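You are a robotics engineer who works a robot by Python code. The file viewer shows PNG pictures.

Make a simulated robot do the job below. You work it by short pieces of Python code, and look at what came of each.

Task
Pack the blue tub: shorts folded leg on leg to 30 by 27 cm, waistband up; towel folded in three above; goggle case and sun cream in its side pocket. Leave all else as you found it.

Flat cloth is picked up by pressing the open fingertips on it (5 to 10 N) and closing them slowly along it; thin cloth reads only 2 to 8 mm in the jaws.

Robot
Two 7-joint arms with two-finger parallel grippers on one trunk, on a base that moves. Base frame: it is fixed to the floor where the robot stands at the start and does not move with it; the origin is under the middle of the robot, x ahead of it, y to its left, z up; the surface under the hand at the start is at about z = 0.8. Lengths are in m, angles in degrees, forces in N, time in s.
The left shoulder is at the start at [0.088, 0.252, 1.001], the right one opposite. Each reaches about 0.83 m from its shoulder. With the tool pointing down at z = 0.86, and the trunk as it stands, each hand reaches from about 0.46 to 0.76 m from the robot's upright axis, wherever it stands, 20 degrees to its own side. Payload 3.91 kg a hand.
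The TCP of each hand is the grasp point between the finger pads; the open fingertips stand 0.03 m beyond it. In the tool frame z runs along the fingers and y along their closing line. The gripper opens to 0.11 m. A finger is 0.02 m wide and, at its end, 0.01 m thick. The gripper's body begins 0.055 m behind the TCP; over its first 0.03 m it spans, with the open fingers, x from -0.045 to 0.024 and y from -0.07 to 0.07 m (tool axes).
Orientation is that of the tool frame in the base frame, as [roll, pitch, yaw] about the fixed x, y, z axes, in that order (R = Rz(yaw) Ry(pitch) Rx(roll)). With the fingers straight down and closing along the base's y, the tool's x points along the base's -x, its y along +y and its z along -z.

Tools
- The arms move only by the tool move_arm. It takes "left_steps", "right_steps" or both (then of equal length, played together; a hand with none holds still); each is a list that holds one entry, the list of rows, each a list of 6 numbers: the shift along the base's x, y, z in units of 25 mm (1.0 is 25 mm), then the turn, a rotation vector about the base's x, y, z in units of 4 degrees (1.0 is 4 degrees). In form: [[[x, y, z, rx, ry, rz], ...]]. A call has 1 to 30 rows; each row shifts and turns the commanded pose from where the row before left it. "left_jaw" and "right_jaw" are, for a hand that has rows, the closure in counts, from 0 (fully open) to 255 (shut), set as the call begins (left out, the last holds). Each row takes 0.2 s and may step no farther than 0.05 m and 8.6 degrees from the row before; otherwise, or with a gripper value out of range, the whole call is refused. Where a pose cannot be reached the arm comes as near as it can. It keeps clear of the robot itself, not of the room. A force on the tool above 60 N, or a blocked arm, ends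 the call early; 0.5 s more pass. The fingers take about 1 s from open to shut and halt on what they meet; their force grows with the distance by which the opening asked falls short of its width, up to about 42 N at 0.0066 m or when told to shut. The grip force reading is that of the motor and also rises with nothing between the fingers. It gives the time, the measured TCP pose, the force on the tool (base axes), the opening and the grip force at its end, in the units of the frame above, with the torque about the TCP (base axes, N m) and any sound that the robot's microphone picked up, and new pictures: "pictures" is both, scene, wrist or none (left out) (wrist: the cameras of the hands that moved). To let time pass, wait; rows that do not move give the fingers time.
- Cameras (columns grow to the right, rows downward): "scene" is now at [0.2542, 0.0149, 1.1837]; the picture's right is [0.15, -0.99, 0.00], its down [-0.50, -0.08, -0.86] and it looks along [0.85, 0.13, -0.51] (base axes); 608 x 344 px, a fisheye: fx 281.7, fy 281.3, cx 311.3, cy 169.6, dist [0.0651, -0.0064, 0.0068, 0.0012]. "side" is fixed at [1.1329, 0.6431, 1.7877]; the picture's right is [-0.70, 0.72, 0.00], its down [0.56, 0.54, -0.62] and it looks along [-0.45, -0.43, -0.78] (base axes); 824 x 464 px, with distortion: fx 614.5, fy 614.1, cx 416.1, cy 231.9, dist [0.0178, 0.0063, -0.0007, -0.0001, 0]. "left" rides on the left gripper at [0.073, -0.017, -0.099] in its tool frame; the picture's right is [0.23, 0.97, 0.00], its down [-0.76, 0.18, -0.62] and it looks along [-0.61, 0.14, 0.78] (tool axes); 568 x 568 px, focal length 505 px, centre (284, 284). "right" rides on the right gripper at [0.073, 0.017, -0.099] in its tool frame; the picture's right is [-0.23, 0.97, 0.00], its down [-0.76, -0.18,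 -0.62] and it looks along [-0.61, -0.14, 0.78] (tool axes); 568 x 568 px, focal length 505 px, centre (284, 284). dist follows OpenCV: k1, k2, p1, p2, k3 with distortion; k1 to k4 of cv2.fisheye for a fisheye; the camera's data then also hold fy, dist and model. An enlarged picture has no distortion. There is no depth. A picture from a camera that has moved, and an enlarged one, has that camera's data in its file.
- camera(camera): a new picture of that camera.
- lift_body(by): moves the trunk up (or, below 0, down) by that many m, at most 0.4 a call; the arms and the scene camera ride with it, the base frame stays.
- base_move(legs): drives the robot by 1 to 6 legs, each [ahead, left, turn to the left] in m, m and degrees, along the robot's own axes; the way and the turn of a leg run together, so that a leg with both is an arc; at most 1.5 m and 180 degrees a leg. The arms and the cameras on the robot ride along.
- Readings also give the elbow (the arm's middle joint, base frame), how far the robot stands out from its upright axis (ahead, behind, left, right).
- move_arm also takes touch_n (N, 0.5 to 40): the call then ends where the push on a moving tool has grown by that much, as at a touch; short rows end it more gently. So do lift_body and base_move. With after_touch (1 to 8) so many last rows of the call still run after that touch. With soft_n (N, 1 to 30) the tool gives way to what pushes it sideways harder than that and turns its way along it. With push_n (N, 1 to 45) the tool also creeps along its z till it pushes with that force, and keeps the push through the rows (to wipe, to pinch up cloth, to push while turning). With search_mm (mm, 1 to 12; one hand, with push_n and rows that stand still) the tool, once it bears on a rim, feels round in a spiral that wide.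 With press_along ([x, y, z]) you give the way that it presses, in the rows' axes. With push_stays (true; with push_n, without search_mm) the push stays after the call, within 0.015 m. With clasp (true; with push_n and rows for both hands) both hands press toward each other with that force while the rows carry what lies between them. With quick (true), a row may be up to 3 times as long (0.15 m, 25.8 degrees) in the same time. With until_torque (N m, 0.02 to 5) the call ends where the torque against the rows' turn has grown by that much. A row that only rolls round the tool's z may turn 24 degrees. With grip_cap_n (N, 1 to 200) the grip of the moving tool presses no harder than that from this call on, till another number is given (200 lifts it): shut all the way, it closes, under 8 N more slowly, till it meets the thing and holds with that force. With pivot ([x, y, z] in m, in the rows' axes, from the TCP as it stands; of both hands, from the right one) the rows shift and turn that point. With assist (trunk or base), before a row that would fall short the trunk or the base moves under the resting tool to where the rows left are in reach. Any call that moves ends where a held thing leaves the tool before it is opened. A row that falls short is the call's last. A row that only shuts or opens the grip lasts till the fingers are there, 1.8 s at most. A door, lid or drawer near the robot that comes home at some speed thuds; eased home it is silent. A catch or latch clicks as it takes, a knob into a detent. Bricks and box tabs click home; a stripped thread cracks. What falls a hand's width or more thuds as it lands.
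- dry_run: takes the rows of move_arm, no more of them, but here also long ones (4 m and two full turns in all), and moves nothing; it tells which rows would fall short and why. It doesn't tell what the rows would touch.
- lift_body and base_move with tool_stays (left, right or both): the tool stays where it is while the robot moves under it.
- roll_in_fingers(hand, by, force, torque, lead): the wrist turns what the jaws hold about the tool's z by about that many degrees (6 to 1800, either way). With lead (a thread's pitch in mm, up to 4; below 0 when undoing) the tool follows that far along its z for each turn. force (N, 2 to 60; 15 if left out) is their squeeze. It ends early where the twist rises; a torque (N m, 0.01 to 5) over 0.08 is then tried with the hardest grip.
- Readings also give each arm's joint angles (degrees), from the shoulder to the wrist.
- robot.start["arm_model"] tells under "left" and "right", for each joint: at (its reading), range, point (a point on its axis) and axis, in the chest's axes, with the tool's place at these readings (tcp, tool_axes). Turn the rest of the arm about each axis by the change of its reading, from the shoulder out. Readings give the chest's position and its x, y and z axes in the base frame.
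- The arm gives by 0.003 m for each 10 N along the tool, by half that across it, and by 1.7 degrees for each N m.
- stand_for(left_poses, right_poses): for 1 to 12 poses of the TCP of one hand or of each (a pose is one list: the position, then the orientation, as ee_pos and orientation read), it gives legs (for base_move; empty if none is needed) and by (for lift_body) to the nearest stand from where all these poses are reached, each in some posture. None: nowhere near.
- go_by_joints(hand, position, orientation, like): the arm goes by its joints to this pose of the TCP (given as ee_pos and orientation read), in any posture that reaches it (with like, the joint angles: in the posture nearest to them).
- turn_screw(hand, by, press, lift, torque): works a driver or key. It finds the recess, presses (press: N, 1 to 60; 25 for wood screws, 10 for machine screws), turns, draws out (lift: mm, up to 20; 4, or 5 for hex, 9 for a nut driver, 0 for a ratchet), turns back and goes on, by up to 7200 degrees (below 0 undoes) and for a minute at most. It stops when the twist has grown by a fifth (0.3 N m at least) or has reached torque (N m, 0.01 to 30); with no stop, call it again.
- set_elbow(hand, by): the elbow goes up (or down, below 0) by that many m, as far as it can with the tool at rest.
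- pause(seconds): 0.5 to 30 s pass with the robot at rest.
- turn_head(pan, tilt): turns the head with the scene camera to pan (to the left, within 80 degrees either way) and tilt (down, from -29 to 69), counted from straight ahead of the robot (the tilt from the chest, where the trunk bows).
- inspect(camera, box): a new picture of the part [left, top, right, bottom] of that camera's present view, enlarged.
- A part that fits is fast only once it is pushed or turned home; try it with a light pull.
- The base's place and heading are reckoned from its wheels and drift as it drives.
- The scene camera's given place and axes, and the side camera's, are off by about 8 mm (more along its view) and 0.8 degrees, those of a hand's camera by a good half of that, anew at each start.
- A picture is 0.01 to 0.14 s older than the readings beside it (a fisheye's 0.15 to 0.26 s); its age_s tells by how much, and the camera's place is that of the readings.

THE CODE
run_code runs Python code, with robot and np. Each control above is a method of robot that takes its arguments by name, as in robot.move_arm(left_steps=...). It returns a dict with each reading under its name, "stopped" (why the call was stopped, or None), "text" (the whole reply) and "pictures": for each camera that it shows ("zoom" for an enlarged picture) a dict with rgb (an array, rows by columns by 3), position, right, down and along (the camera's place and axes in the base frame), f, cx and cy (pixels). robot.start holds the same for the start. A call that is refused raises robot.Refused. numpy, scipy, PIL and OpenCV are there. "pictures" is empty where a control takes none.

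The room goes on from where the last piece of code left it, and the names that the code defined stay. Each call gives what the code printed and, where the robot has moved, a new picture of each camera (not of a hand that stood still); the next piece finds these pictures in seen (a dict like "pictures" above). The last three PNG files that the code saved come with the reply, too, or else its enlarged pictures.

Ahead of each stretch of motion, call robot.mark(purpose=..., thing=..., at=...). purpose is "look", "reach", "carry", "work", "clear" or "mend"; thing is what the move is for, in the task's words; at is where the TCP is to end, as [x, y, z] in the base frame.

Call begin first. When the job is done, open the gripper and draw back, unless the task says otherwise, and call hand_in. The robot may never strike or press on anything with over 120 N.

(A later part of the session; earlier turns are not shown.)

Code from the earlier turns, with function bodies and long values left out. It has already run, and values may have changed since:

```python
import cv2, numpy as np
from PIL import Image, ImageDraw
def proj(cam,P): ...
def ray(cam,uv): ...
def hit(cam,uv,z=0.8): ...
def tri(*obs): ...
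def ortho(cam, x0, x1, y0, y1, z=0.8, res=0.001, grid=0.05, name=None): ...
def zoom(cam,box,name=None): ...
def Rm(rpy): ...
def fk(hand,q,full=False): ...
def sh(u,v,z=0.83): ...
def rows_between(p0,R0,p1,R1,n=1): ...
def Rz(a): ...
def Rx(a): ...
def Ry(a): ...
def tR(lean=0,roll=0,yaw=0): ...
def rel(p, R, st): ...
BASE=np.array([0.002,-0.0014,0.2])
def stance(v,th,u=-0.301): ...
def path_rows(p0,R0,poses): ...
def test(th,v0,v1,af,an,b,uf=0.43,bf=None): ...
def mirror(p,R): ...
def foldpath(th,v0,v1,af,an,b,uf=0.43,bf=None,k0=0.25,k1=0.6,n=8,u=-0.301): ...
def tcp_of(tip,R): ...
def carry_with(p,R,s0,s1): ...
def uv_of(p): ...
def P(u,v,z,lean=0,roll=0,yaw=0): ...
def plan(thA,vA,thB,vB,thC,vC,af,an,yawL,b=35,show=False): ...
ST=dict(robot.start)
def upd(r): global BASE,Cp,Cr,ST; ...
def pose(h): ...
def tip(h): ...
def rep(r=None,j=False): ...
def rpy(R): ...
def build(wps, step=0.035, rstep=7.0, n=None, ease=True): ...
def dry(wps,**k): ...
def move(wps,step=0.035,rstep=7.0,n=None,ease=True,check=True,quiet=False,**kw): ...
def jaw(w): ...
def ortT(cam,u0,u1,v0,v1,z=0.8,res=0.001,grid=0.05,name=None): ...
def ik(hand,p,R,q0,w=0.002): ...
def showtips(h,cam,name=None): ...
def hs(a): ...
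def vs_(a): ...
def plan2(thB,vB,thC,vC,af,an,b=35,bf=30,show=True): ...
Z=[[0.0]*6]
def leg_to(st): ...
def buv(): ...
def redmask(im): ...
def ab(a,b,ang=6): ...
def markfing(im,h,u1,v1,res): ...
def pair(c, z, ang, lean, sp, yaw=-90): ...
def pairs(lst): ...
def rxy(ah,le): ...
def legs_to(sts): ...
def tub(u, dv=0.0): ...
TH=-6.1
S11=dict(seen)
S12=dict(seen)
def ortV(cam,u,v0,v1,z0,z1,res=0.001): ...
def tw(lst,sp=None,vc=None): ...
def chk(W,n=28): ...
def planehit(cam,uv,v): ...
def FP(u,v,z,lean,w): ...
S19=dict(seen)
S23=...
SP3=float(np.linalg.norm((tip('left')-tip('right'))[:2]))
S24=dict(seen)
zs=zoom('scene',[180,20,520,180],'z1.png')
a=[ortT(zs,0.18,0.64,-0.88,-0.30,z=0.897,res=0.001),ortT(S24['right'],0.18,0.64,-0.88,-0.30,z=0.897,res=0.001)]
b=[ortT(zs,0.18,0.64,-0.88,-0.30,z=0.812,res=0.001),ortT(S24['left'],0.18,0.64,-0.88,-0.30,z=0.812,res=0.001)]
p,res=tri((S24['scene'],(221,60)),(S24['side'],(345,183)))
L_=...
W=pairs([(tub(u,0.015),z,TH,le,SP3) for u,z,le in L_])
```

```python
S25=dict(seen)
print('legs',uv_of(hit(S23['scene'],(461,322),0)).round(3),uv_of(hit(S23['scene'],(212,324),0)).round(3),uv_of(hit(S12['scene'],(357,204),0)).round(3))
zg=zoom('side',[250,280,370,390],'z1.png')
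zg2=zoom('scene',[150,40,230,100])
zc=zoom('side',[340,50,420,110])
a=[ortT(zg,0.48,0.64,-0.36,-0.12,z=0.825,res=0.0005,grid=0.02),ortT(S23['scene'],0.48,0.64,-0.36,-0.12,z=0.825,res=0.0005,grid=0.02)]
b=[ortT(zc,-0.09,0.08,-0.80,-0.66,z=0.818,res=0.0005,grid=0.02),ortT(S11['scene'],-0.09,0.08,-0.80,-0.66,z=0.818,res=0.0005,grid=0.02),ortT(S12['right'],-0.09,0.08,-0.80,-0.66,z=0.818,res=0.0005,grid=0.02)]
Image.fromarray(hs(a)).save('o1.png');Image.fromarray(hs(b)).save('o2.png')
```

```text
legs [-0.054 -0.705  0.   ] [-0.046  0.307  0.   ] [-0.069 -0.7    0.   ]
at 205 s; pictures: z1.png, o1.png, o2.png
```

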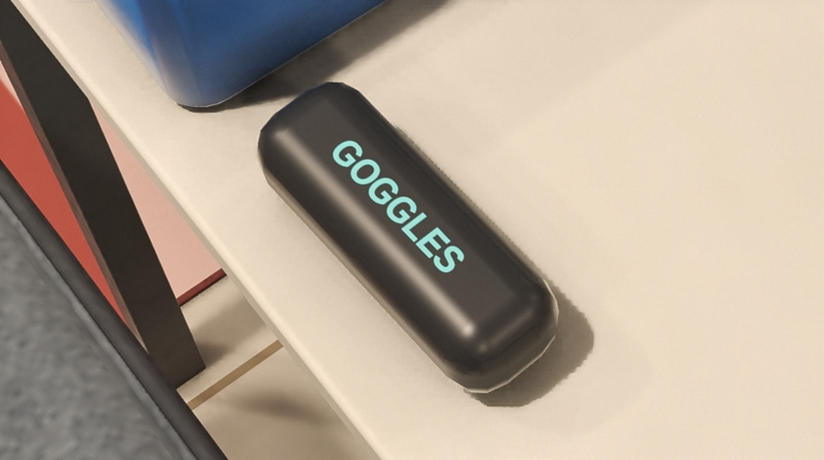

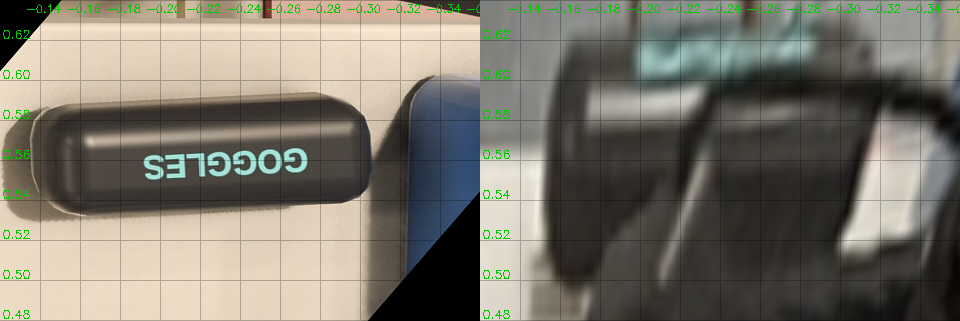

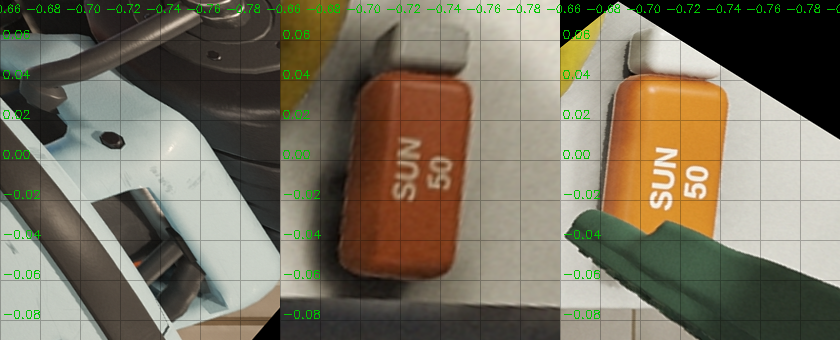

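```python
def toolhit(h,cam,uv,x=0.01):
    p,R=pose(h); d=R.T@ray(cam,uv); o=R.T@(cam['position']-p); return (o+d*(x-o[0])/d[0]).round(4)
print('w/2',ST['left_width']/2)
for uv in [(237,153),(195,155),(186,197),(163,198),(153,243),(118,330),(101,331),(186,341),(210,358)]: print(uv,toolhit('left',S25['left'],uv))
# case size from side + head pictures
zh=zoom('side',[250,280,370,390])
for z_ in (0.84,0.845,0.85,0.855):
    print(z_,'G..S side',uv_of(hit(zg,(340,148),z_)).round(3),uv_of(hit(zg,(457,263),z_)).round(3),' head',uv_of(hit(S19['scene'],(390,54),z_)).round(3),uv_of(hit(S19['scene'],(357,54),z_)).round(3))
for G in [(-0.42,-50,-0.297),(-0.44,-47,-0.297),(-0.42,-45,-0.297)]:
    C=stance(*G); C2=stance(G[0]-0.12,G[1],G[2])
    L=[rel(*P(0.50,-0.25,0.93,0,0,-88),C),rel(*P(0.56,-0.23,0.875,0,0,-88),C),rel(*P(0.564,-0.228,0.82,0,0,-88),C),rel(*P(0.545,-0.24,0.93,0,0,-92),C),rel(*P(0.44,-0.5,0.96,0,0,-135),C),rel(*P(0.338,-0.768,0.94,0,0,-181),C),rel(*P(0.338,-0.768,0.82,0,0,-181),C),rel(*P(0.33,-0.768,0.93,0,0,-181),C),rel(*P(0.0,-0.715,0.9,0,0,-184),C),rel(*P(-0.01,-0.715,0.812,0,0,-184),C),rel(*P(0.15,-0.74,0.94,0,0,-184),C),rel(*P(0.48,-0.771,0.93,0,0,-181),C2),rel(*P(0.48,-0.771,0.815,0,0,-181),C2)]
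    print(G,robot.dry_run(left_steps=[path_rows(*pose('left'),L)])['text'])
```

```text
w/2 0.01765
(237, 153) [ 0.01   -0.016   0.0399]
(195, 155) [ 0.01   -0.0273  0.0329]
(186, 197) [ 0.01   -0.0263  0.0096]
(163, 198) [ 0.01   -0.0313  0.007 ]
(153, 243) [ 0.01   -0.03   -0.0115]
(118, 330) [ 0.01   -0.0305 -0.0377]
(101, 331) [ 0.01   -0.0331 -0.0385]
(186, 341) [ 0.01   -0.0191 -0.0377]
(210, 358) [ 0.01   -0.0147 -0.0407]
0.84 G..S side [ 0.564 -0.262  0.84 ] [ 0.558 -0.185  0.84 ]  head [ 0.574 -0.276  0.84 ] [ 0.564 -0.192  0.84 ]
0.845 G..S side [ 0.565 -0.259  0.845] [ 0.56  -0.182  0.845]  head [ 0.564 -0.273  0.845] [ 0.554 -0.19   0.845]
0.85 G..S side [ 0.566 -0.256  0.85 ] [ 0.561 -0.18   0.85 ]  head [ 0.554 -0.27   0.85 ] [ 0.544 -0.189  0.85 ]
0.855 G..S side [ 0.567 -0.253  0.855] [ 0.562 -0.177  0.855]  head [ 0.544 -0.267  0.855] [ 0.534 -0.187  0.855]
(-0.42, -50, -0.297) every row is in reach
(-0.44, -47, -0.297) every row is in reach
(-0.42, -45, -0.297) left hand would fall short: row 12, 13 (row 12: the arm is stretched; short by 0.019 m and 0.0 degrees; another posture of the arm reaches the last pose; with assist the robot looks for a place from which the rows are in reach)
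at 205 s; pictures: scene, side, 299_zoom.png
```

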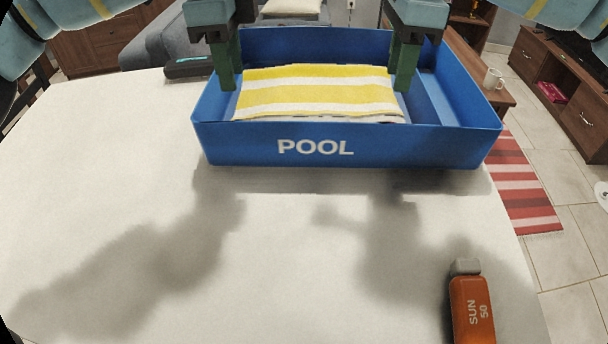

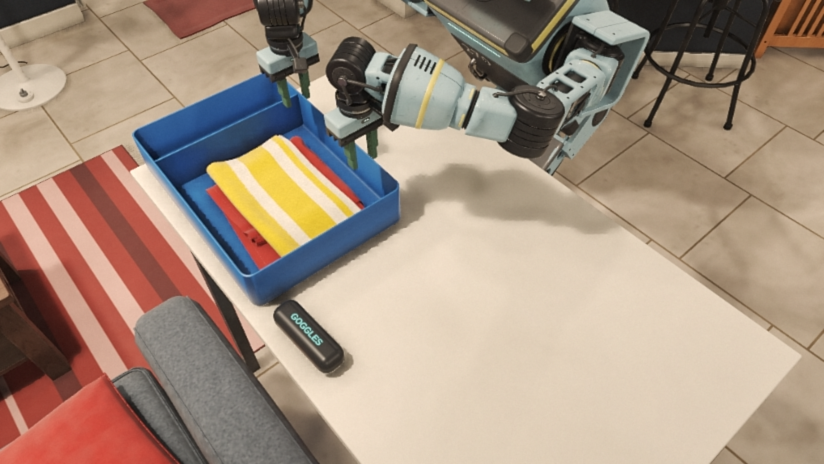

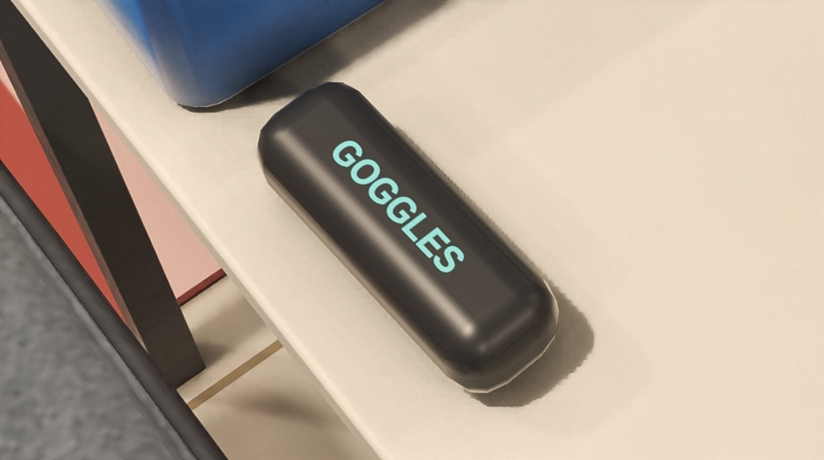

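```python
robot.mark(purpose='reach',thing='goggle case',at=list(P(0.562,-0.225,0.82,0,0,-87.5)[0]))
r=upd(robot.base_move(legs=legs_to([stance(-0.43,-49,-0.295)]))); rep(r); print(buv())
if not r['stopped']:
    W={'left':[P(0.36,-0.45,0.955,0,0,-108),P(0.51,-0.27,0.94,0,0,-91),P(0.552,-0.227,0.885,0,0,-87.5)]}
    print(dry({'left':W['left']+[P(0.564,-0.225,0.82,0,0,-87.5)]}))
    r=move(W,step=0.035,left_jaw=jaw(0.09))
```

```text
t 208.0 base [0.0081, -0.0026, -54.8] chest [0.0494, -0.0598, 1.013]
  left tcp [0.4397, -0.4128, 0.9746] [-179.7, -0.1, 34.9] tip uv [ 0.1712 -0.8018  0.9446] F [0.3, -0.3, 0.0] w 0.0353 g 0.1 
  right tcp [0.2511, -0.5424, 0.9742] [180.0, 0.0, 34.7] tip uv [-0.0053 -0.9475  0.9442] F [-0.3, 0.0, 0.0] w 0.0353 g 0.0 
(array([-0.294, -0.431]), np.float64(-49.8))
left hand would fall short: row 16 (row 16: joint 1, 6 at its end (1 is at the shoulder); short by 0.036 m and 2.0 degrees; another posture of the arm reaches the last pose; with assist the robot looks for a place from which the rows are in reach)
NOT MOVED: left hand would fall short: row 15, 16 (row 15: joint 1, 6 at its end (1 is at the shoulder); short by 0.009 m and 1.0 degrees; another posture of the arm reaches the last pose; with assist the robot looks for a place from which the rows are in reach)
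at 208 s; pictures: scene, right, left, side
```

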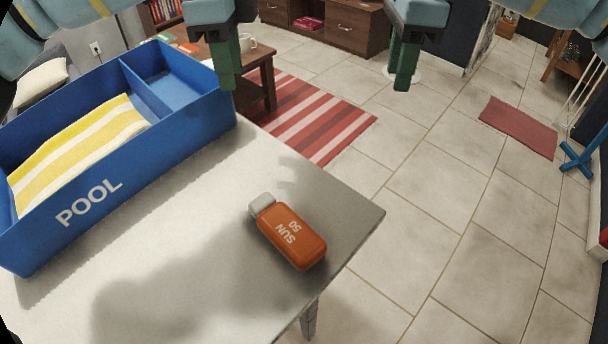

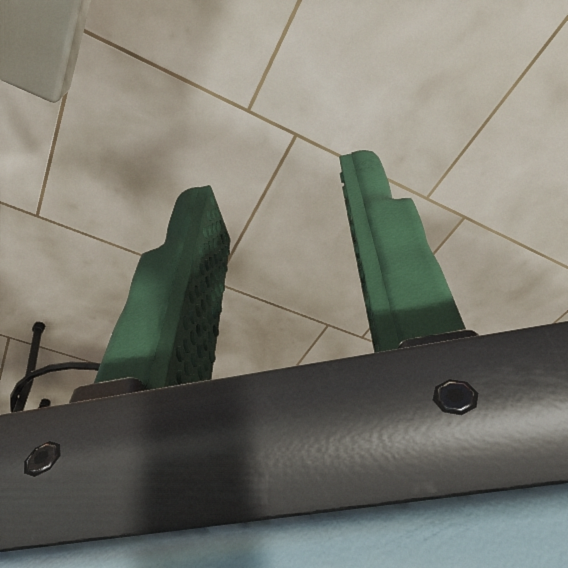

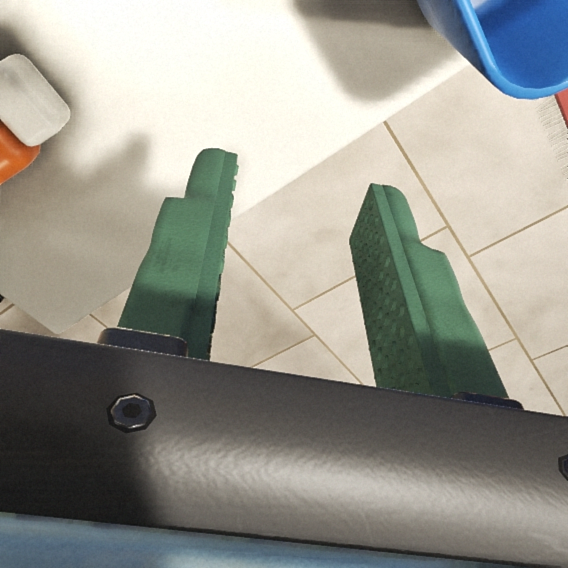

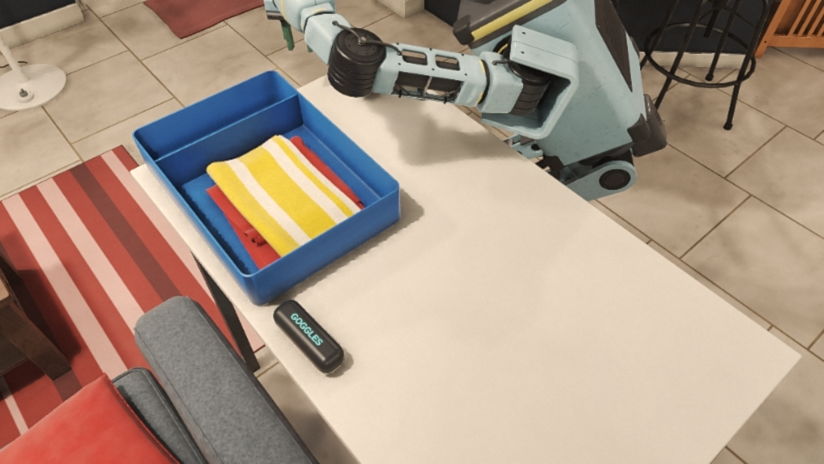

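```python
rep(None,True)
q=ST['left_joint angles']
for tgt in [P(0.564,-0.225,0.82,0,0,-87.5),P(0.552,-0.227,0.885,0,0,-87.5)]:
    for like in ([150,45,-90,30,90,-90,0],[135,45,-80,30,90,-100,0],[165,45,-100,30,90,-85,0]):
        qq,e,pts=ik('left',*tgt,like); print(qq.round(0),round(e,4),uv_of(pts[3]).round(3))
opts={'a':[P(0.30,-0.45,0.955,0,0,-108),P(0.47,-0.24,0.93,0,0,-90),P(0.545,-0.225,0.875,0,0,-87.5),P(0.564,-0.225,0.82,0,0,-87.5)],
'b':[P(0.42,-0.55,0.95,0,0,-115),P(0.53,-0.30,0.93,0,0,-92),P(0.558,-0.23,0.875,0,0,-87.5),P(0.564,-0.225,0.82,0,0,-87.5)],
'c':[P(0.36,-0.45,0.94,0,0,-108),P(0.51,-0.27,0.925,6,0,-91),P(0.552,-0.227,0.875,6,0,-87.5),P(0.564,-0.225,0.82,3,0,-87.5)],
'd':[P(0.36,-0.45,0.94,0,0,-108),P(0.51,-0.27,0.925,0,0,-91),P(0.552,-0.235,0.872,0,0,-87.5),P(0.564,-0.235,0.82,0,0,-87.5)]}
for k,w_ in opts.items():
    for st_ in (0.03,0.045): print(k,st_,dry({'left':w_},step=st_)[:170])
```

```text
t 208.0 base [0.0081, -0.0026, -54.8] chest [0.0494, -0.0598, 1.013]
  left tcp [0.4397, -0.4128, 0.9746] [-179.7, -0.1, 34.9] tip uv [ 0.1712 -0.8018  0.9446] F [0.3, -0.3, 0.0] w 0.0353 g 0.1 [141.3, 21.7, -85.8, 76.0, 102.1, -103.3, -34.0]
  right tcp [0.2511, -0.5424, 0.9742] [180.0, 0.0, 34.7] tip uv [-0.0053 -0.9475  0.9442] F [-0.3, 0.0, 0.0] w 0.0353 g 0.0 [143.2, 21.6, -88.8, 76.7, -75.7, 101.1, -33.0]
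[139.  80. -99.  41.  89. -94. -76.] 0.0 [ 0.258 -0.194  1.017]
[130.  80. -86.  41.  84. -96. -76.] 0.0 [ 0.258 -0.195  1.01 ]
[ 148.   79. -112.   41.   93.  -93.  -76.] 0.0 [ 0.257 -0.194  1.024]
[ 150.   80.  -97.   44.   81. -104.  -75.] 0.0 [ 0.254 -0.189  1.034]
[ 140.   80.  -83.   44.   77. -106.  -75.] 0.0 [ 0.256 -0.191  1.026]
[ 159.   79. -111.   44.   85. -103.  -74.] 0.0 [ 0.253 -0.188  1.041]
a 0.03 left hand would fall short: row 15, 16, 17, 18, 19, 20, 21 (row 15: joint 1, 6 at its end (1 is at the shoulder); short by 0.026 m and 2.0 degrees; another posture of the
a 0.045 left hand would fall short: row 11, 12, 13, 14, 15 (row 11: joint 1, 6 at its end (1 is at the shoulder); short by 0.039 m and 2.0 degrees; another posture of the arm rea
b 0.03 every row is in reach
b 0.045 every row is in reach
c 0.03 every row is in reach
c 0.045 every row is in reach
d 0.03 every row is in reach
d 0.045 every row is in reach
at 208 s; pictures: scene, side
```

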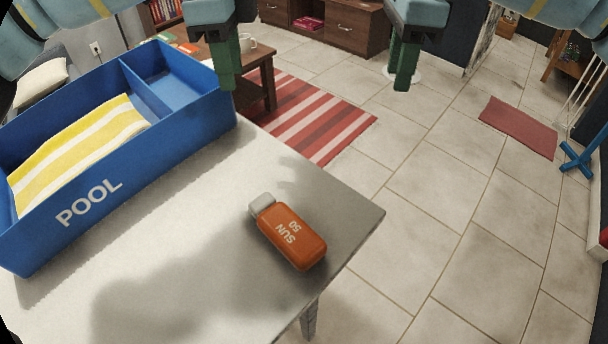

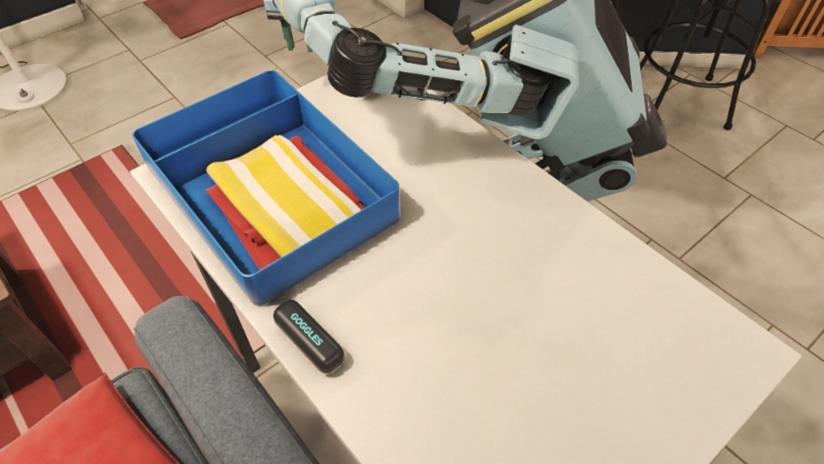

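```python
Wb=opts['b']
back=[P(0.56,-0.232,0.87,0,0,-87.5),P(0.535,-0.28,0.945,0,0,-92),P(0.46,-0.52,0.96,0,0,-135),P(0.345,-0.755,0.95,0,0,-178),P(0.338,-0.768,0.825,0,0,-181)]
print(dry({'left':Wb+back},step=0.049,rstep=8.4))
r=move({'left':Wb[:3]},step=0.035,left_jaw=jaw(0.09)); rep(None,True)
S26={c:robot.camera(camera=c)['pictures'][c] for c in ('left',)}
im=markfing(ortT(S26['left'],0.48,0.65,-0.36,-0.12,z=0.826,res=0.0004,grid=0.02),'left',0.65,-0.12,0.0004); Image.fromarray(im).save('o1.png')
```

```text
every row is in reach
   left joints allow a turn about the tool's z of : [90.0, -240.0]
t 212.9 base [0.0081, -0.0025, -54.8] chest [0.0491, -0.0593, 1.0136]
  left tcp [0.8746, 0.1235, 0.9057] [-179.8, 0.1, 87.2] tip uv [ 0.5576 -0.2298  0.8757] F [0.2, -0.5, 0.1] w 0.0901 g 0.1 
  right tcp [0.2507, -0.5422, 0.9745] [180.0, 0.1, 34.7] tip uv [-0.0058 -0.9473  0.9445] F [-0.2, 0.0, 0.1] w 0.0353 g 0.0 
t 212.9 base [0.0081, -0.0025, -54.8] chest [0.0491, -0.0593, 1.0136]
  left tcp [0.8746, 0.1235, 0.9057] [-179.8, 0.1, 87.2] tip uv [ 0.5576 -0.2298  0.8757] F [0.2, -0.5, 0.1] w 0.0901 g 0.1 [140.2, 78.5, -86.4, 41.5, 78.4, -104.1, -76.2]
  right tcp [0.2507, -0.5422, 0.9745] [180.0, 0.1, 34.7] tip uv [-0.0058 -0.9473  0.9445] F [-0.2, 0.0, 0.1] w 0.0353 g 0.0 [143.1, 21.7, -88.9, 76.7, -75.8, 101.0, -33.0]
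at 213 s; pictures: scene, left, side, o1.png
```

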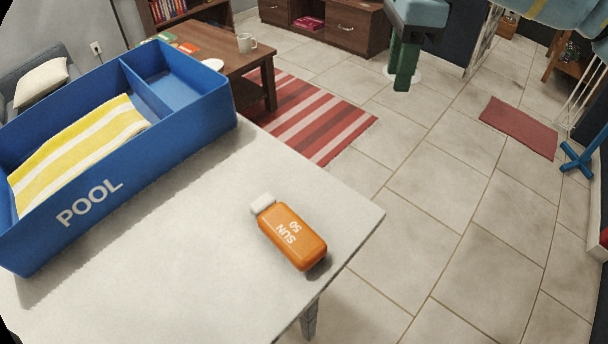

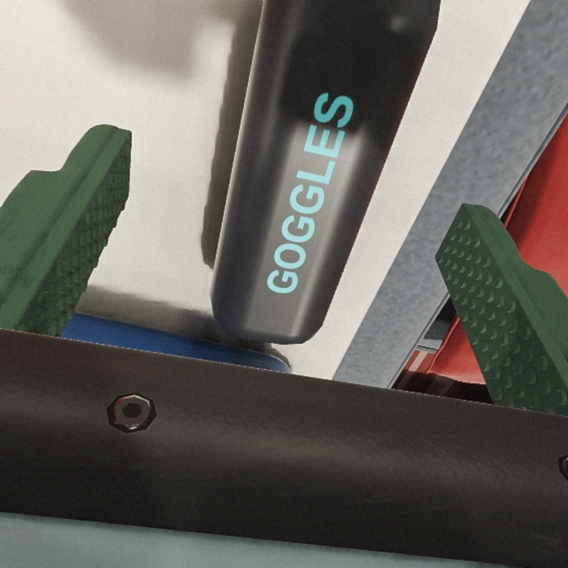

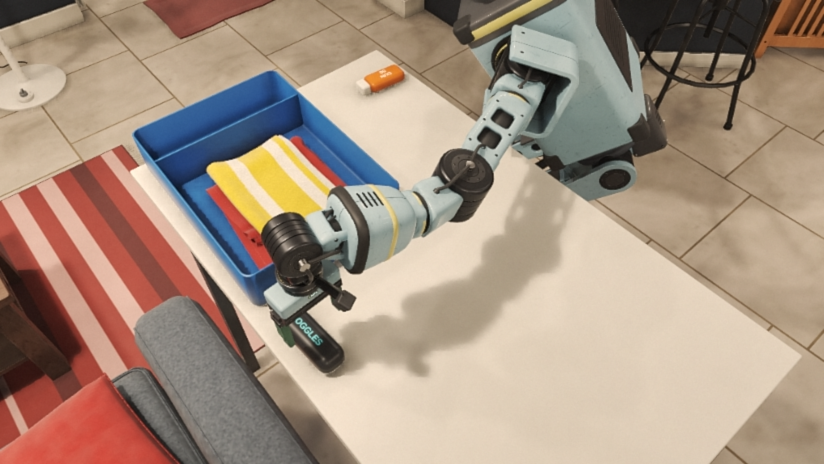

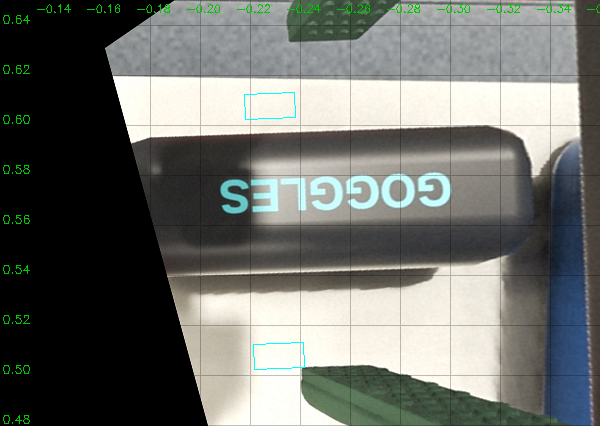

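```python
r=move({'left':[P(0.565,-0.237,0.85,0,0,-87.5),P(0.567,-0.239,0.8205,0,0,-87.5)]},step=0.016,quiet=True)
if r:
    r=upd(robot.move_arm(left_steps=[Z*1],left_jaw=255,grip_cap_n=15)); rep(r)
    if 0.045<ST['left_width']<0.07:
        robot.mark(purpose='carry',thing='goggle case',at=list(P(0.338,-0.775,0.825,0,0,-181)[0]))
        back=[P(0.562,-0.24,0.875,0,0,-87.5),P(0.54,-0.265,0.945,0,0,-90),P(0.465,-0.52,0.965,0,0,-135),P(0.345,-0.765,0.955,0,0,-180)]
        r=move({'left':back},step=0.033,rstep=7)
```

```text
left_mean force : [0.04, -0.48, -0.18]
   right_mean force : [-0.32, 0.08, 0.15]
   left joints allow a turn about the tool's z of : [90.0, -240.0]
t 217.2 base [0.0081, -0.0025, -54.8] chest [0.049, -0.0592, 1.0139]
  left tcp [0.883, 0.1132, 0.8503] [179.7, -0.2, 87.7] tip uv [ 0.5672 -0.2392  0.8203] F [-0.2, -0.2, -0.1] w 0.0538 g 12.3 
  right tcp [0.2507, -0.5422, 0.9745] [180.0, 0.1, 34.7] tip uv [-0.0058 -0.9473  0.9445] F [-0.4, 0.0, 0.1] w 0.0353 g 0.1 
   left joints allow a turn about the tool's z of : [60.0, -280.0]
t 222.3 base [0.0081, -0.0025, -54.8] chest [0.0494, -0.0595, 1.0114]
  left tcp [0.616, -0.391, 0.9845] [-180.0, 0.0, -4.8] tip uv [ 0.345  -0.7648  0.9545] F [0.4, -0.6, -0.8] w 0.0538 g 12.1 
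  right tcp [0.2508, -0.542, 0.9745] [180.0, 0.1, 34.7] tip uv [-0.0057 -0.9471  0.9445] F [-0.1, 0.3, 0.3] w 0.0353 g 0.0
at 222 s; pictures: scene, left, side
```

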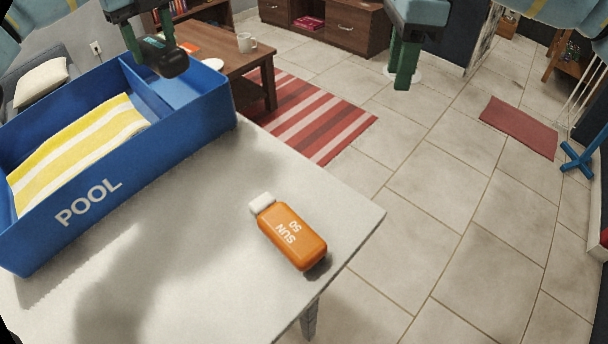

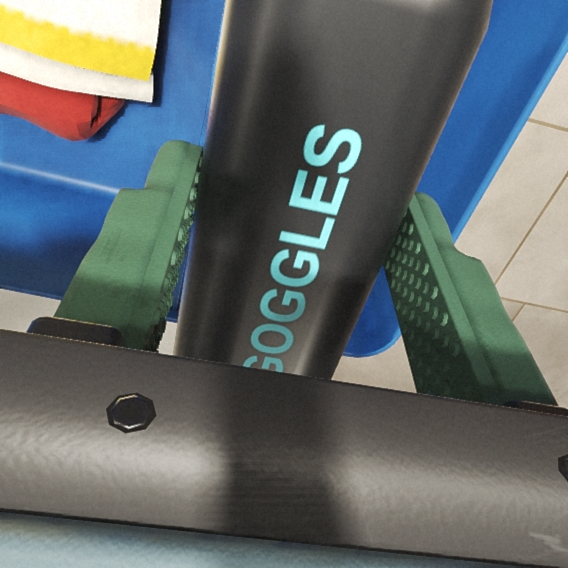

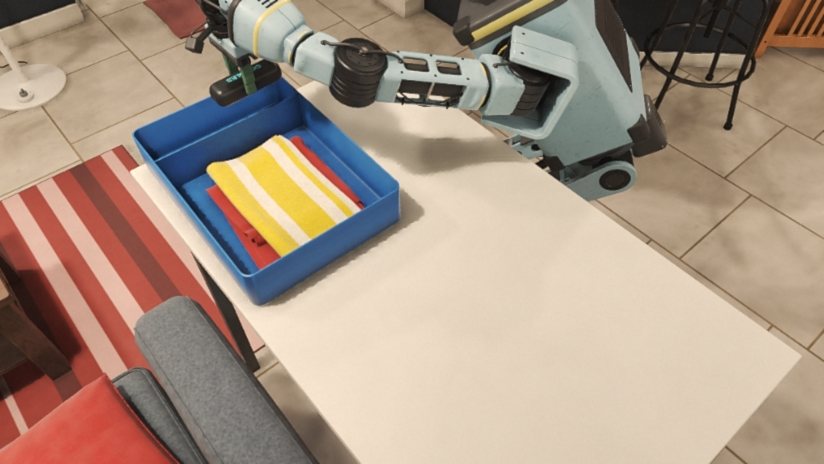

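```python
S27=dict(seen)
zs=zoom('scene',[100,10,260,140],'z1.png')
a=[markfing(ortT(S27['left'],0.2,0.45,-0.88,-0.66,z=0.899,res=0.0005,grid=0.02),'left',0.45,-0.66,0.0005),ortT(zs,0.2,0.45,-0.88,-0.66,z=0.897,res=0.0005,grid=0.02)]
Image.fromarray(hs(a)).save('o1.png')
for n,uv in dict(div_far=(221,10),div_mid=(208,140),rim_r_far=(566,58),rim_r_near=(455,268),rim_near=(30,292),rim_near2=(170,321)).items(): print(n,uv_of(hit(S27['left'],uv,0.899)).round(4))
print(uv_of(S27['left']['position']))
```

```text
div_far [ 0.3822 -0.7352  0.899 ]
div_mid [ 0.3373 -0.7371  0.899 ]
rim_r_far [ 0.3946 -0.8532  0.899 ]
rim_r_near [ 0.3023 -0.8551  0.899 ]
rim_near [ 0.2438 -0.6655  0.899 ]
rim_near2 [ 0.24   -0.7315  0.899 ]
[ 0.41881136 -0.74714128  1.0834    ]
at 222 s; pictures: z1.png, o1.png
```

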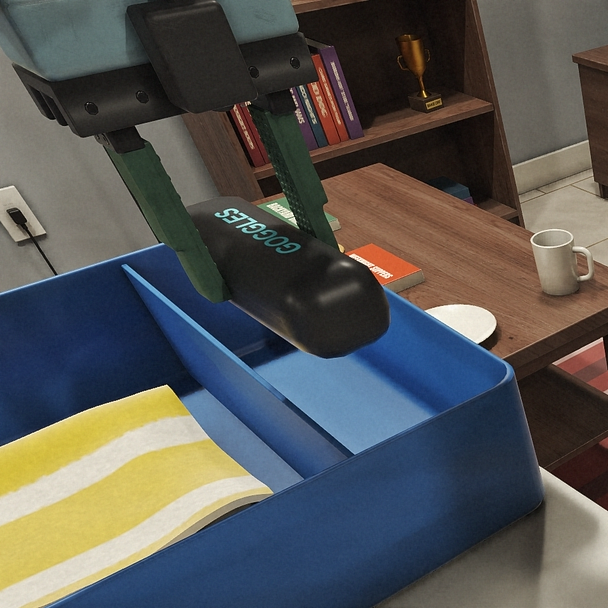

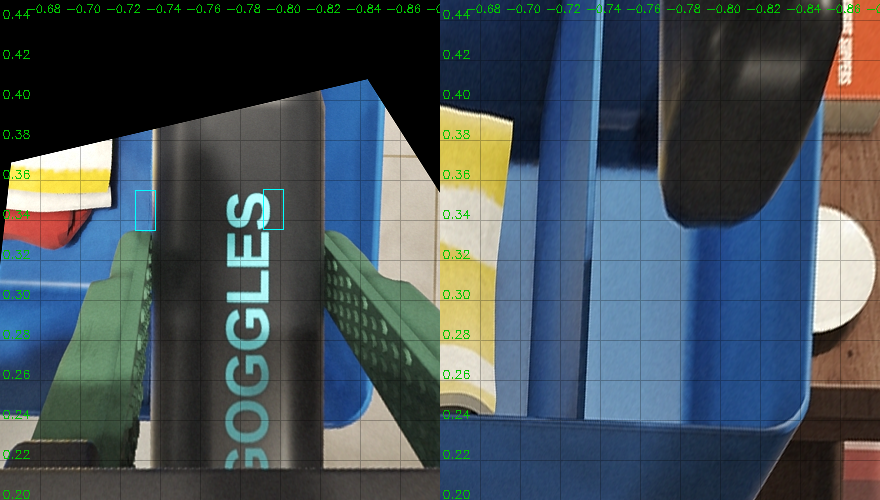

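```python
r=move({'left':[P(0.34,-0.787,0.935,0,0,-181.3),P(0.34,-0.788,0.89,0,0,-181.3),P(0.34,-0.788,0.848,0,0,-181.3)]},step=0.014)
if r and not r['stopped'] and np.linalg.norm(np.array(ST['left_wrist_force'])-[0.4,-0.6,-0.8])<2.5:
    r=move({'left':[P(0.34,-0.788,0.817,0,0,-181.3)]},step=0.004,ease=False,touch_n=2.5)
```

```text
left joints allow a turn about the tool's z of : [60.0, -270.0]
t 224.7 base [0.0081, -0.0025, -54.8] chest [0.0492, -0.0593, 1.0132]
  left tcp [0.61, -0.4135, 0.8778] [-179.9, 0.1, -6.3] tip uv [ 0.3409 -0.7877  0.8478] F [0.1, -0.3, -0.6] w 0.0538 g 12.3 
  right tcp [0.2508, -0.5422, 0.9745] [180.0, 0.1, 34.7] tip uv [-0.0057 -0.9473  0.9445] F [-0.3, 0.0, 0.2] w 0.0353 g 0.1 
STOPPED: stopped in row 7 (left hand): the force on the tool changed by as much as was asked; the commanded pose now lies on the row's line, as far along as the tool got
   left joints allow a turn about the tool's z of : [60.0, -270.0]
   stopped in row 7 (left hand) : the force on the tool changed by as much as was asked; the commanded pose now lies on the row's line, as far along as the tool got
t 226.6 base [0.0081, -0.0025, -54.8] chest [0.0492, -0.0593, 1.0132]
  left tcp [0.6093, -0.4134, 0.8574] [-180.0, -0.1, -6.3] tip uv [ 0.3403 -0.7877  0.8274] F [0.2, -0.6, -0.2] w 0.0538 g 12.3 
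  right tcp [0.2508, -0.5422, 0.9745] [180.0, 0.1, 34.7] tip uv [-0.0057 -0.9473  0.9445] F [-0.2, 0.0, 0.1] w 0.0353 g 0.1
at 227 s; pictures: scene, left, side
```

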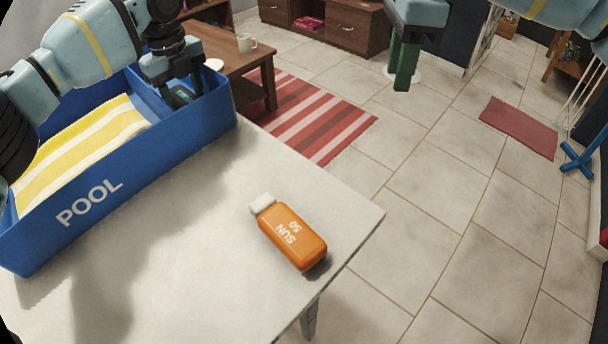

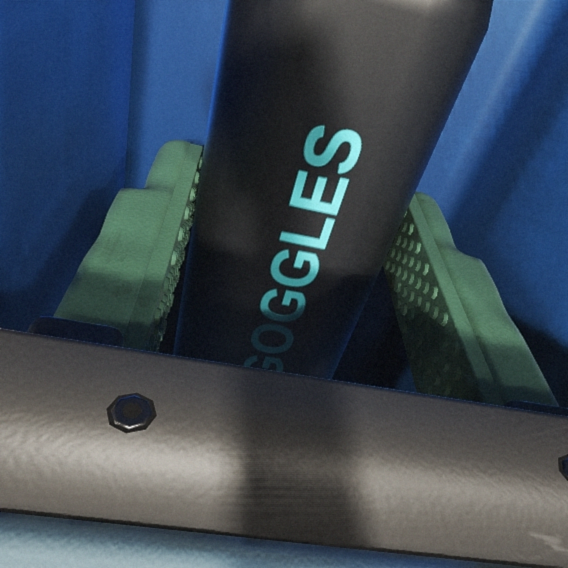

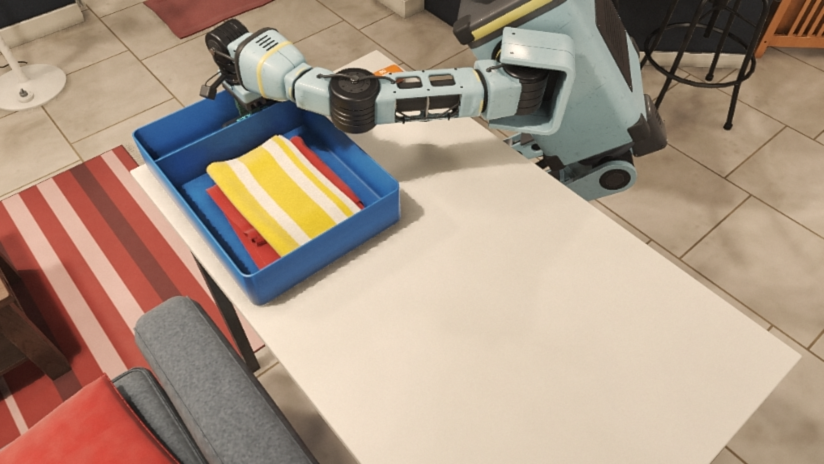

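```python
zc=zoom('scene',[235,175,345,290])
ortT(zc,-0.09,0.10,-0.82,-0.66,z=0.82,res=0.0004,grid=0.02,name='o2.png')
robot.mark(purpose='clear',thing='goggle case',at=list(P(0.335,-0.788,0.93,0,0,-181.3)[0]))
r=upd(robot.move_arm(left_steps=[Z*1],left_jaw=jaw(0.064))); rep(r)
r=move({'left':[P(0.34,-0.788,0.89,0,0,-181.3),P(0.33,-0.788,0.925,0,0,-181.3)]},step=0.022,quiet=True)
S28={'left':robot.camera(camera='left')['pictures']['left']}
Image.fromarray(S28['left']['rgb']).save('z1.png')
robot.mark(purpose='reach',thing='sun cream',at=list(P(-0.012,-0.735,0.815,0,0,-184)[0]))
r=move({'left':[P(0.19,-0.765,0.935,0,0,-182),P(0.0,-0.735,0.885,0,0,-184)]},step=0.035,left_jaw=jaw(0.09))
S29={'left':robot.camera(camera='left')['pictures']['left']}
im=markfing(ortT(S29['left'],-0.09,0.10,-0.82,-0.66,z=0.82,res=0.0004,grid=0.02),'left',0.10,-0.66,0.0004); Image.fromarray(im).save('o1.png')
```

```text
left_mean force : [0.06, -0.47, -0.05]
   right_mean force : [-0.24, 0.01, 0.18]
   left joints allow a turn about the tool's z of : [60.0, -270.0]
t 227.1 base [0.0081, -0.0025, -54.8] chest [0.0491, -0.0593, 1.0132]
  left tcp [0.6092, -0.4135, 0.8574] [-180.0, -0.1, -6.3] tip uv [ 0.3402 -0.7879  0.8274] F [-0.1, -0.5, 0.1] w 0.0637 g 0.0 
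  right tcp [0.2507, -0.5422, 0.9745] [180.0, 0.1, 34.7] tip uv [-0.0058 -0.9473  0.9445] F [-0.3, 0.0, 0.2] w 0.0353 g 0.1 
   left joints allow a turn about the tool's z of : [130.0, -230.0]
t 231.4 base [0.0081, -0.0025, -54.8] chest [0.0494, -0.0593, 1.0126]
  left tcp [0.2763, -0.3305, 0.9146] [179.8, 0.2, -9.0] tip uv [ 0.0012 -0.7343  0.8846] F [0.2, -0.6, -0.1] w 0.0898 g 0.1 
  right tcp [0.2508, -0.5422, 0.9746] [180.0, 0.1, 34.7] tip uv [-0.0057 -0.9473  0.9446] F [-0.1, -0.2, 0.1] w 0.0353 g 0.0
at 231 s; pictures: scene, left, side, o2.png, z1.png, o1.png
```

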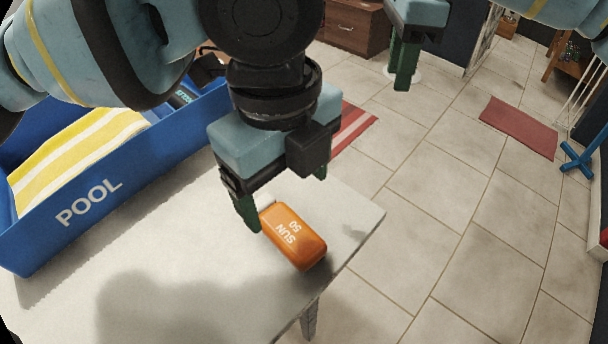

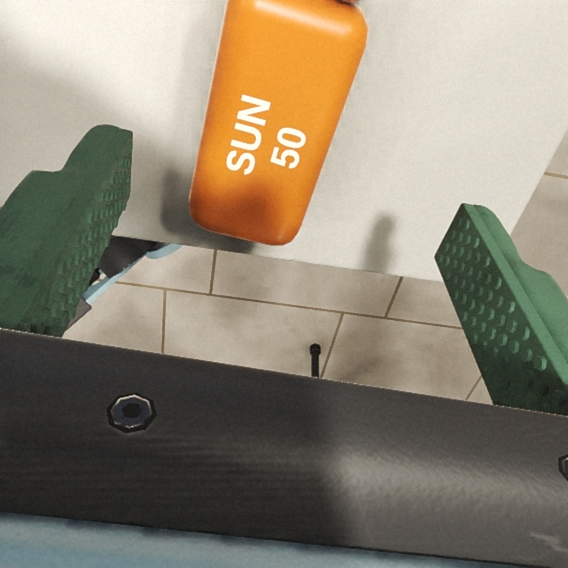

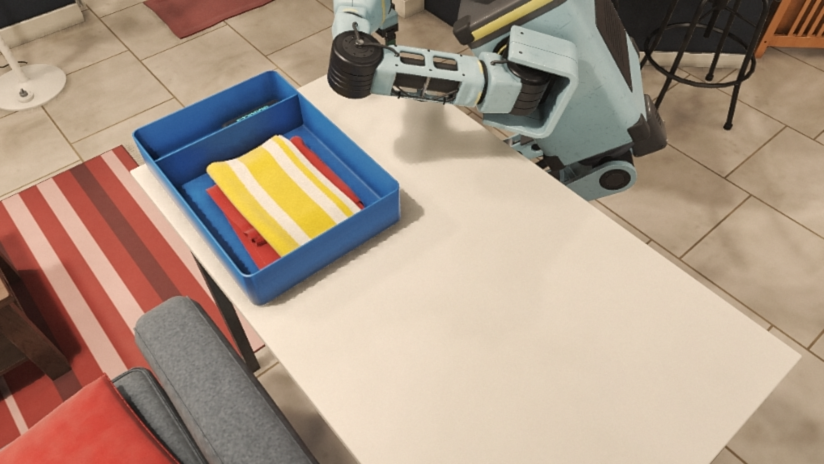

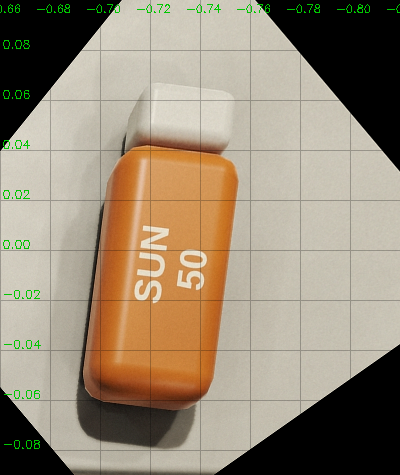

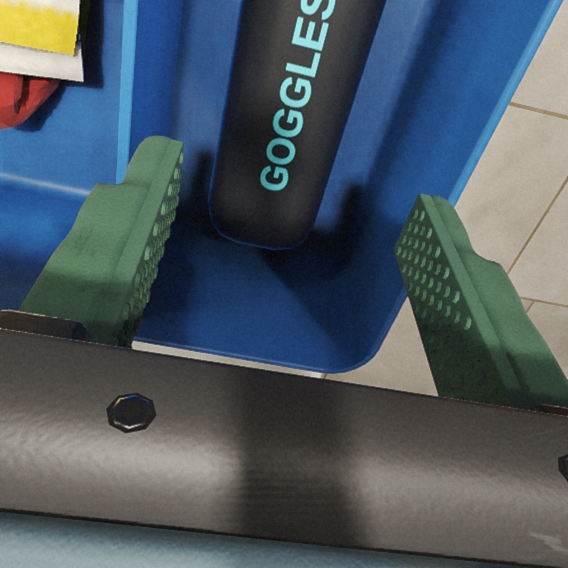

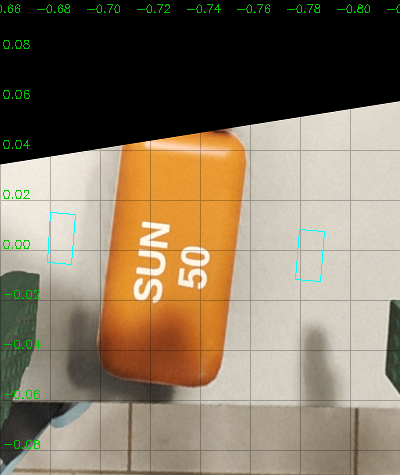

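```python
r=move({'left':[P(-0.003,-0.727,0.85,0,0,-186.5),P(-0.005,-0.725,0.8145,0,0,-187)]},step=0.018,quiet=True)
if r:
    r=upd(robot.move_arm(left_steps=[Z*1],left_jaw=255,grip_cap_n=12)); rep(r)
    if 0.04<ST['left_width']<0.06:
        robot.mark(purpose='carry',thing='sun cream',at=list(P(0.485,-0.79,0.82,0,0,-181.3)[0]))
        r=move({'left':[P(0.0,-0.724,0.87,0,0,-186),P(0.10,-0.68,0.945,0,0,-178),P(0.30,-0.60,0.95,0,0,-171)]},step=0.033)
        C=stance(-0.53,-59,-0.294)
        l=carry_with(*pose('left'),BASE,C); print(uv_of(l[0]))
        print(robot.dry_run(left_steps=[path_rows(*pose('left'),[rel(*P(0.40,-0.795,0.945,0,0,-181.3),C),rel(*P(0.485,-0.792,0.935,0,0,-181.3),C),rel(*P(0.485,-0.792,0.815,0,0,-181.3),C)])])['text'])
```

```text
left_mean force : [0.03, -0.46, 0.04]
   right_mean force : [-0.19, 0.23, 0.16]
   left joints allow a turn about the tool's z of : [130.0, -230.0]
t 235.8 base [0.0081, -0.0025, -54.8] chest [0.0489, -0.0593, 1.0134]
  left tcp [0.2706, -0.3203, 0.8448] [-179.8, 0.0, -11.9] tip uv [-0.0053 -0.7244  0.8148] F [0.3, -0.1, 0.0] w 0.0498 g 8.8 
  right tcp [0.2508, -0.5421, 0.9745] [180.0, 0.1, 34.7] tip uv [-0.0057 -0.9472  0.9445] F [-0.2, 0.3, 0.3] w 0.0353 g 0.0 
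   left joints allow a turn about the tool's z of : [90.0, -250.0]
t 239.2 base [0.0081, -0.0025, -54.8] chest [0.0489, -0.0594, 1.0137]
  left tcp [0.5857, -0.2228, 0.9792] [-179.9, 0.2, 3.6] tip uv [ 0.3    -0.5999  0.9492] F [0.0, -0.6, -1.5] w 0.0498 g 8.5 
  right tcp [0.2508, -0.5422, 0.9745] [180.0, 0.1, 34.7] tip uv [-0.0057 -0.9473  0.9445] F [-0.3, -0.1, 0.3] w 0.0353 g 0.1 
[ 0.26591447 -0.79201076  0.9792    ]
every row is in reach
at 239 s; pictures: scene, left, side
```

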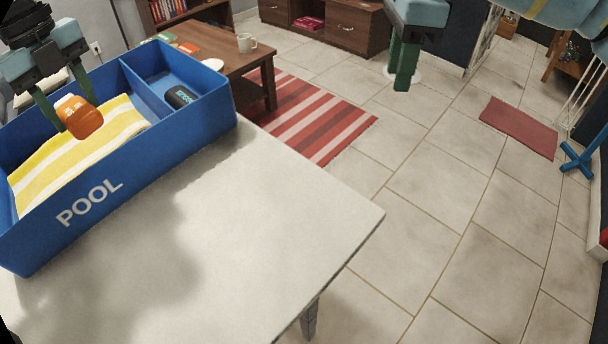

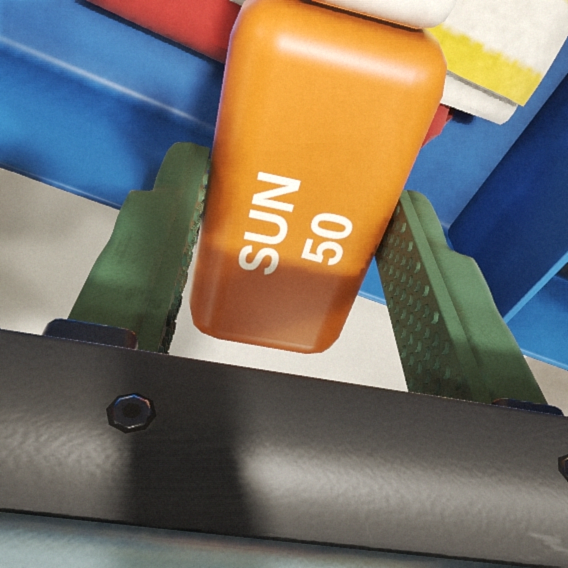

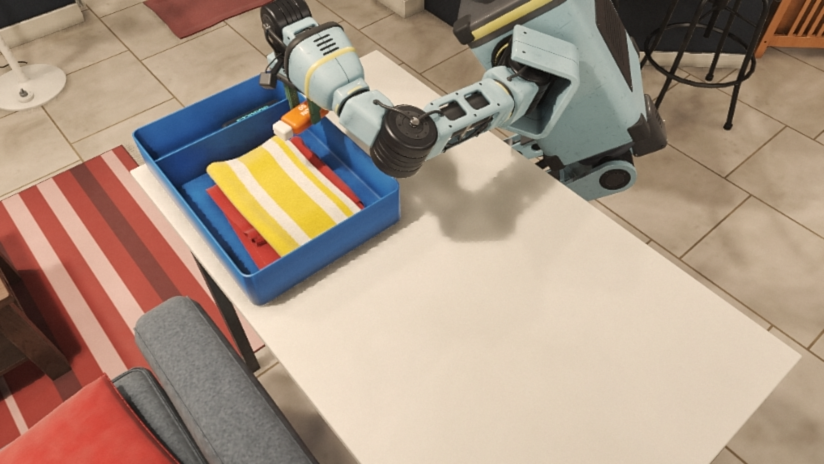

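```python
r=upd(robot.base_move(legs=legs_to([stance(-0.53,-59,-0.296)]))); rep(r); print(buv())
if not r['stopped']:
    r=move({'left':[P(0.40,-0.792,0.948,0,0,-181.3),P(0.48,-0.792,0.94,0,0,-181.3)]},step=0.028)
    S30={c:robot.camera(camera=c)['pictures'][c] for c in ('left',)}
    zs=zoom('scene',[30,10,220,190],'z1.png')
    a=[markfing(ortT(S30['left'],0.34,0.62,-0.90,-0.68,z=0.899,res=0.0005,grid=0.02),'left',0.62,-0.68,0.0005),ortT(S30['left'],0.34,0.62,-0.90,-0.68,z=0.83,res=0.0005,grid=0.02),ortT(zs,0.34,0.62,-0.90,-0.68,z=0.897,res=0.0005,grid=0.02)]
    Image.fromarray(hs(a)).save('o1.png')
```

```text
t 240.7 base [-0.0004, -0.0953, -64.2] chest [0.0285, -0.1649, 1.0132]
  left tcp [0.5312, -0.4137, 0.9798] [-179.9, 0.1, -5.7] tip uv [ 0.2624 -0.7948  0.9498] F [0.0, -0.6, -1.2] w 0.0498 g 8.4 
  right tcp [0.1501, -0.674, 0.9742] [180.0, 0.0, 25.4] tip uv [-0.0945 -1.0874  0.9442] F [-0.5, -0.2, 0.2] w 0.0353 g 0.1 
(array([-0.295, -0.524]), np.float64(-59.2))
   left joints allow a turn about the tool's z of : [40.0, -300.0]
t 242.9 base [-0.0004, -0.0956, -64.2] chest [0.0286, -0.1646, 1.0136]
  left tcp [0.7483, -0.4296, 0.9701] [-180.0, 0.0, -6.3] tip uv [ 0.4801 -0.7918  0.9401] F [0.0, -0.8, -1.2] w 0.0498 g 7.9 
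  right tcp [0.1503, -0.6738, 0.9746] [180.0, 0.1, 25.4] tip uv [-0.0944 -1.0872  0.9446] F [-0.2, 0.0, 0.2] w 0.0353 g 0.0
at 243 s; pictures: scene, right, left, side, z1.png, o1.png
```

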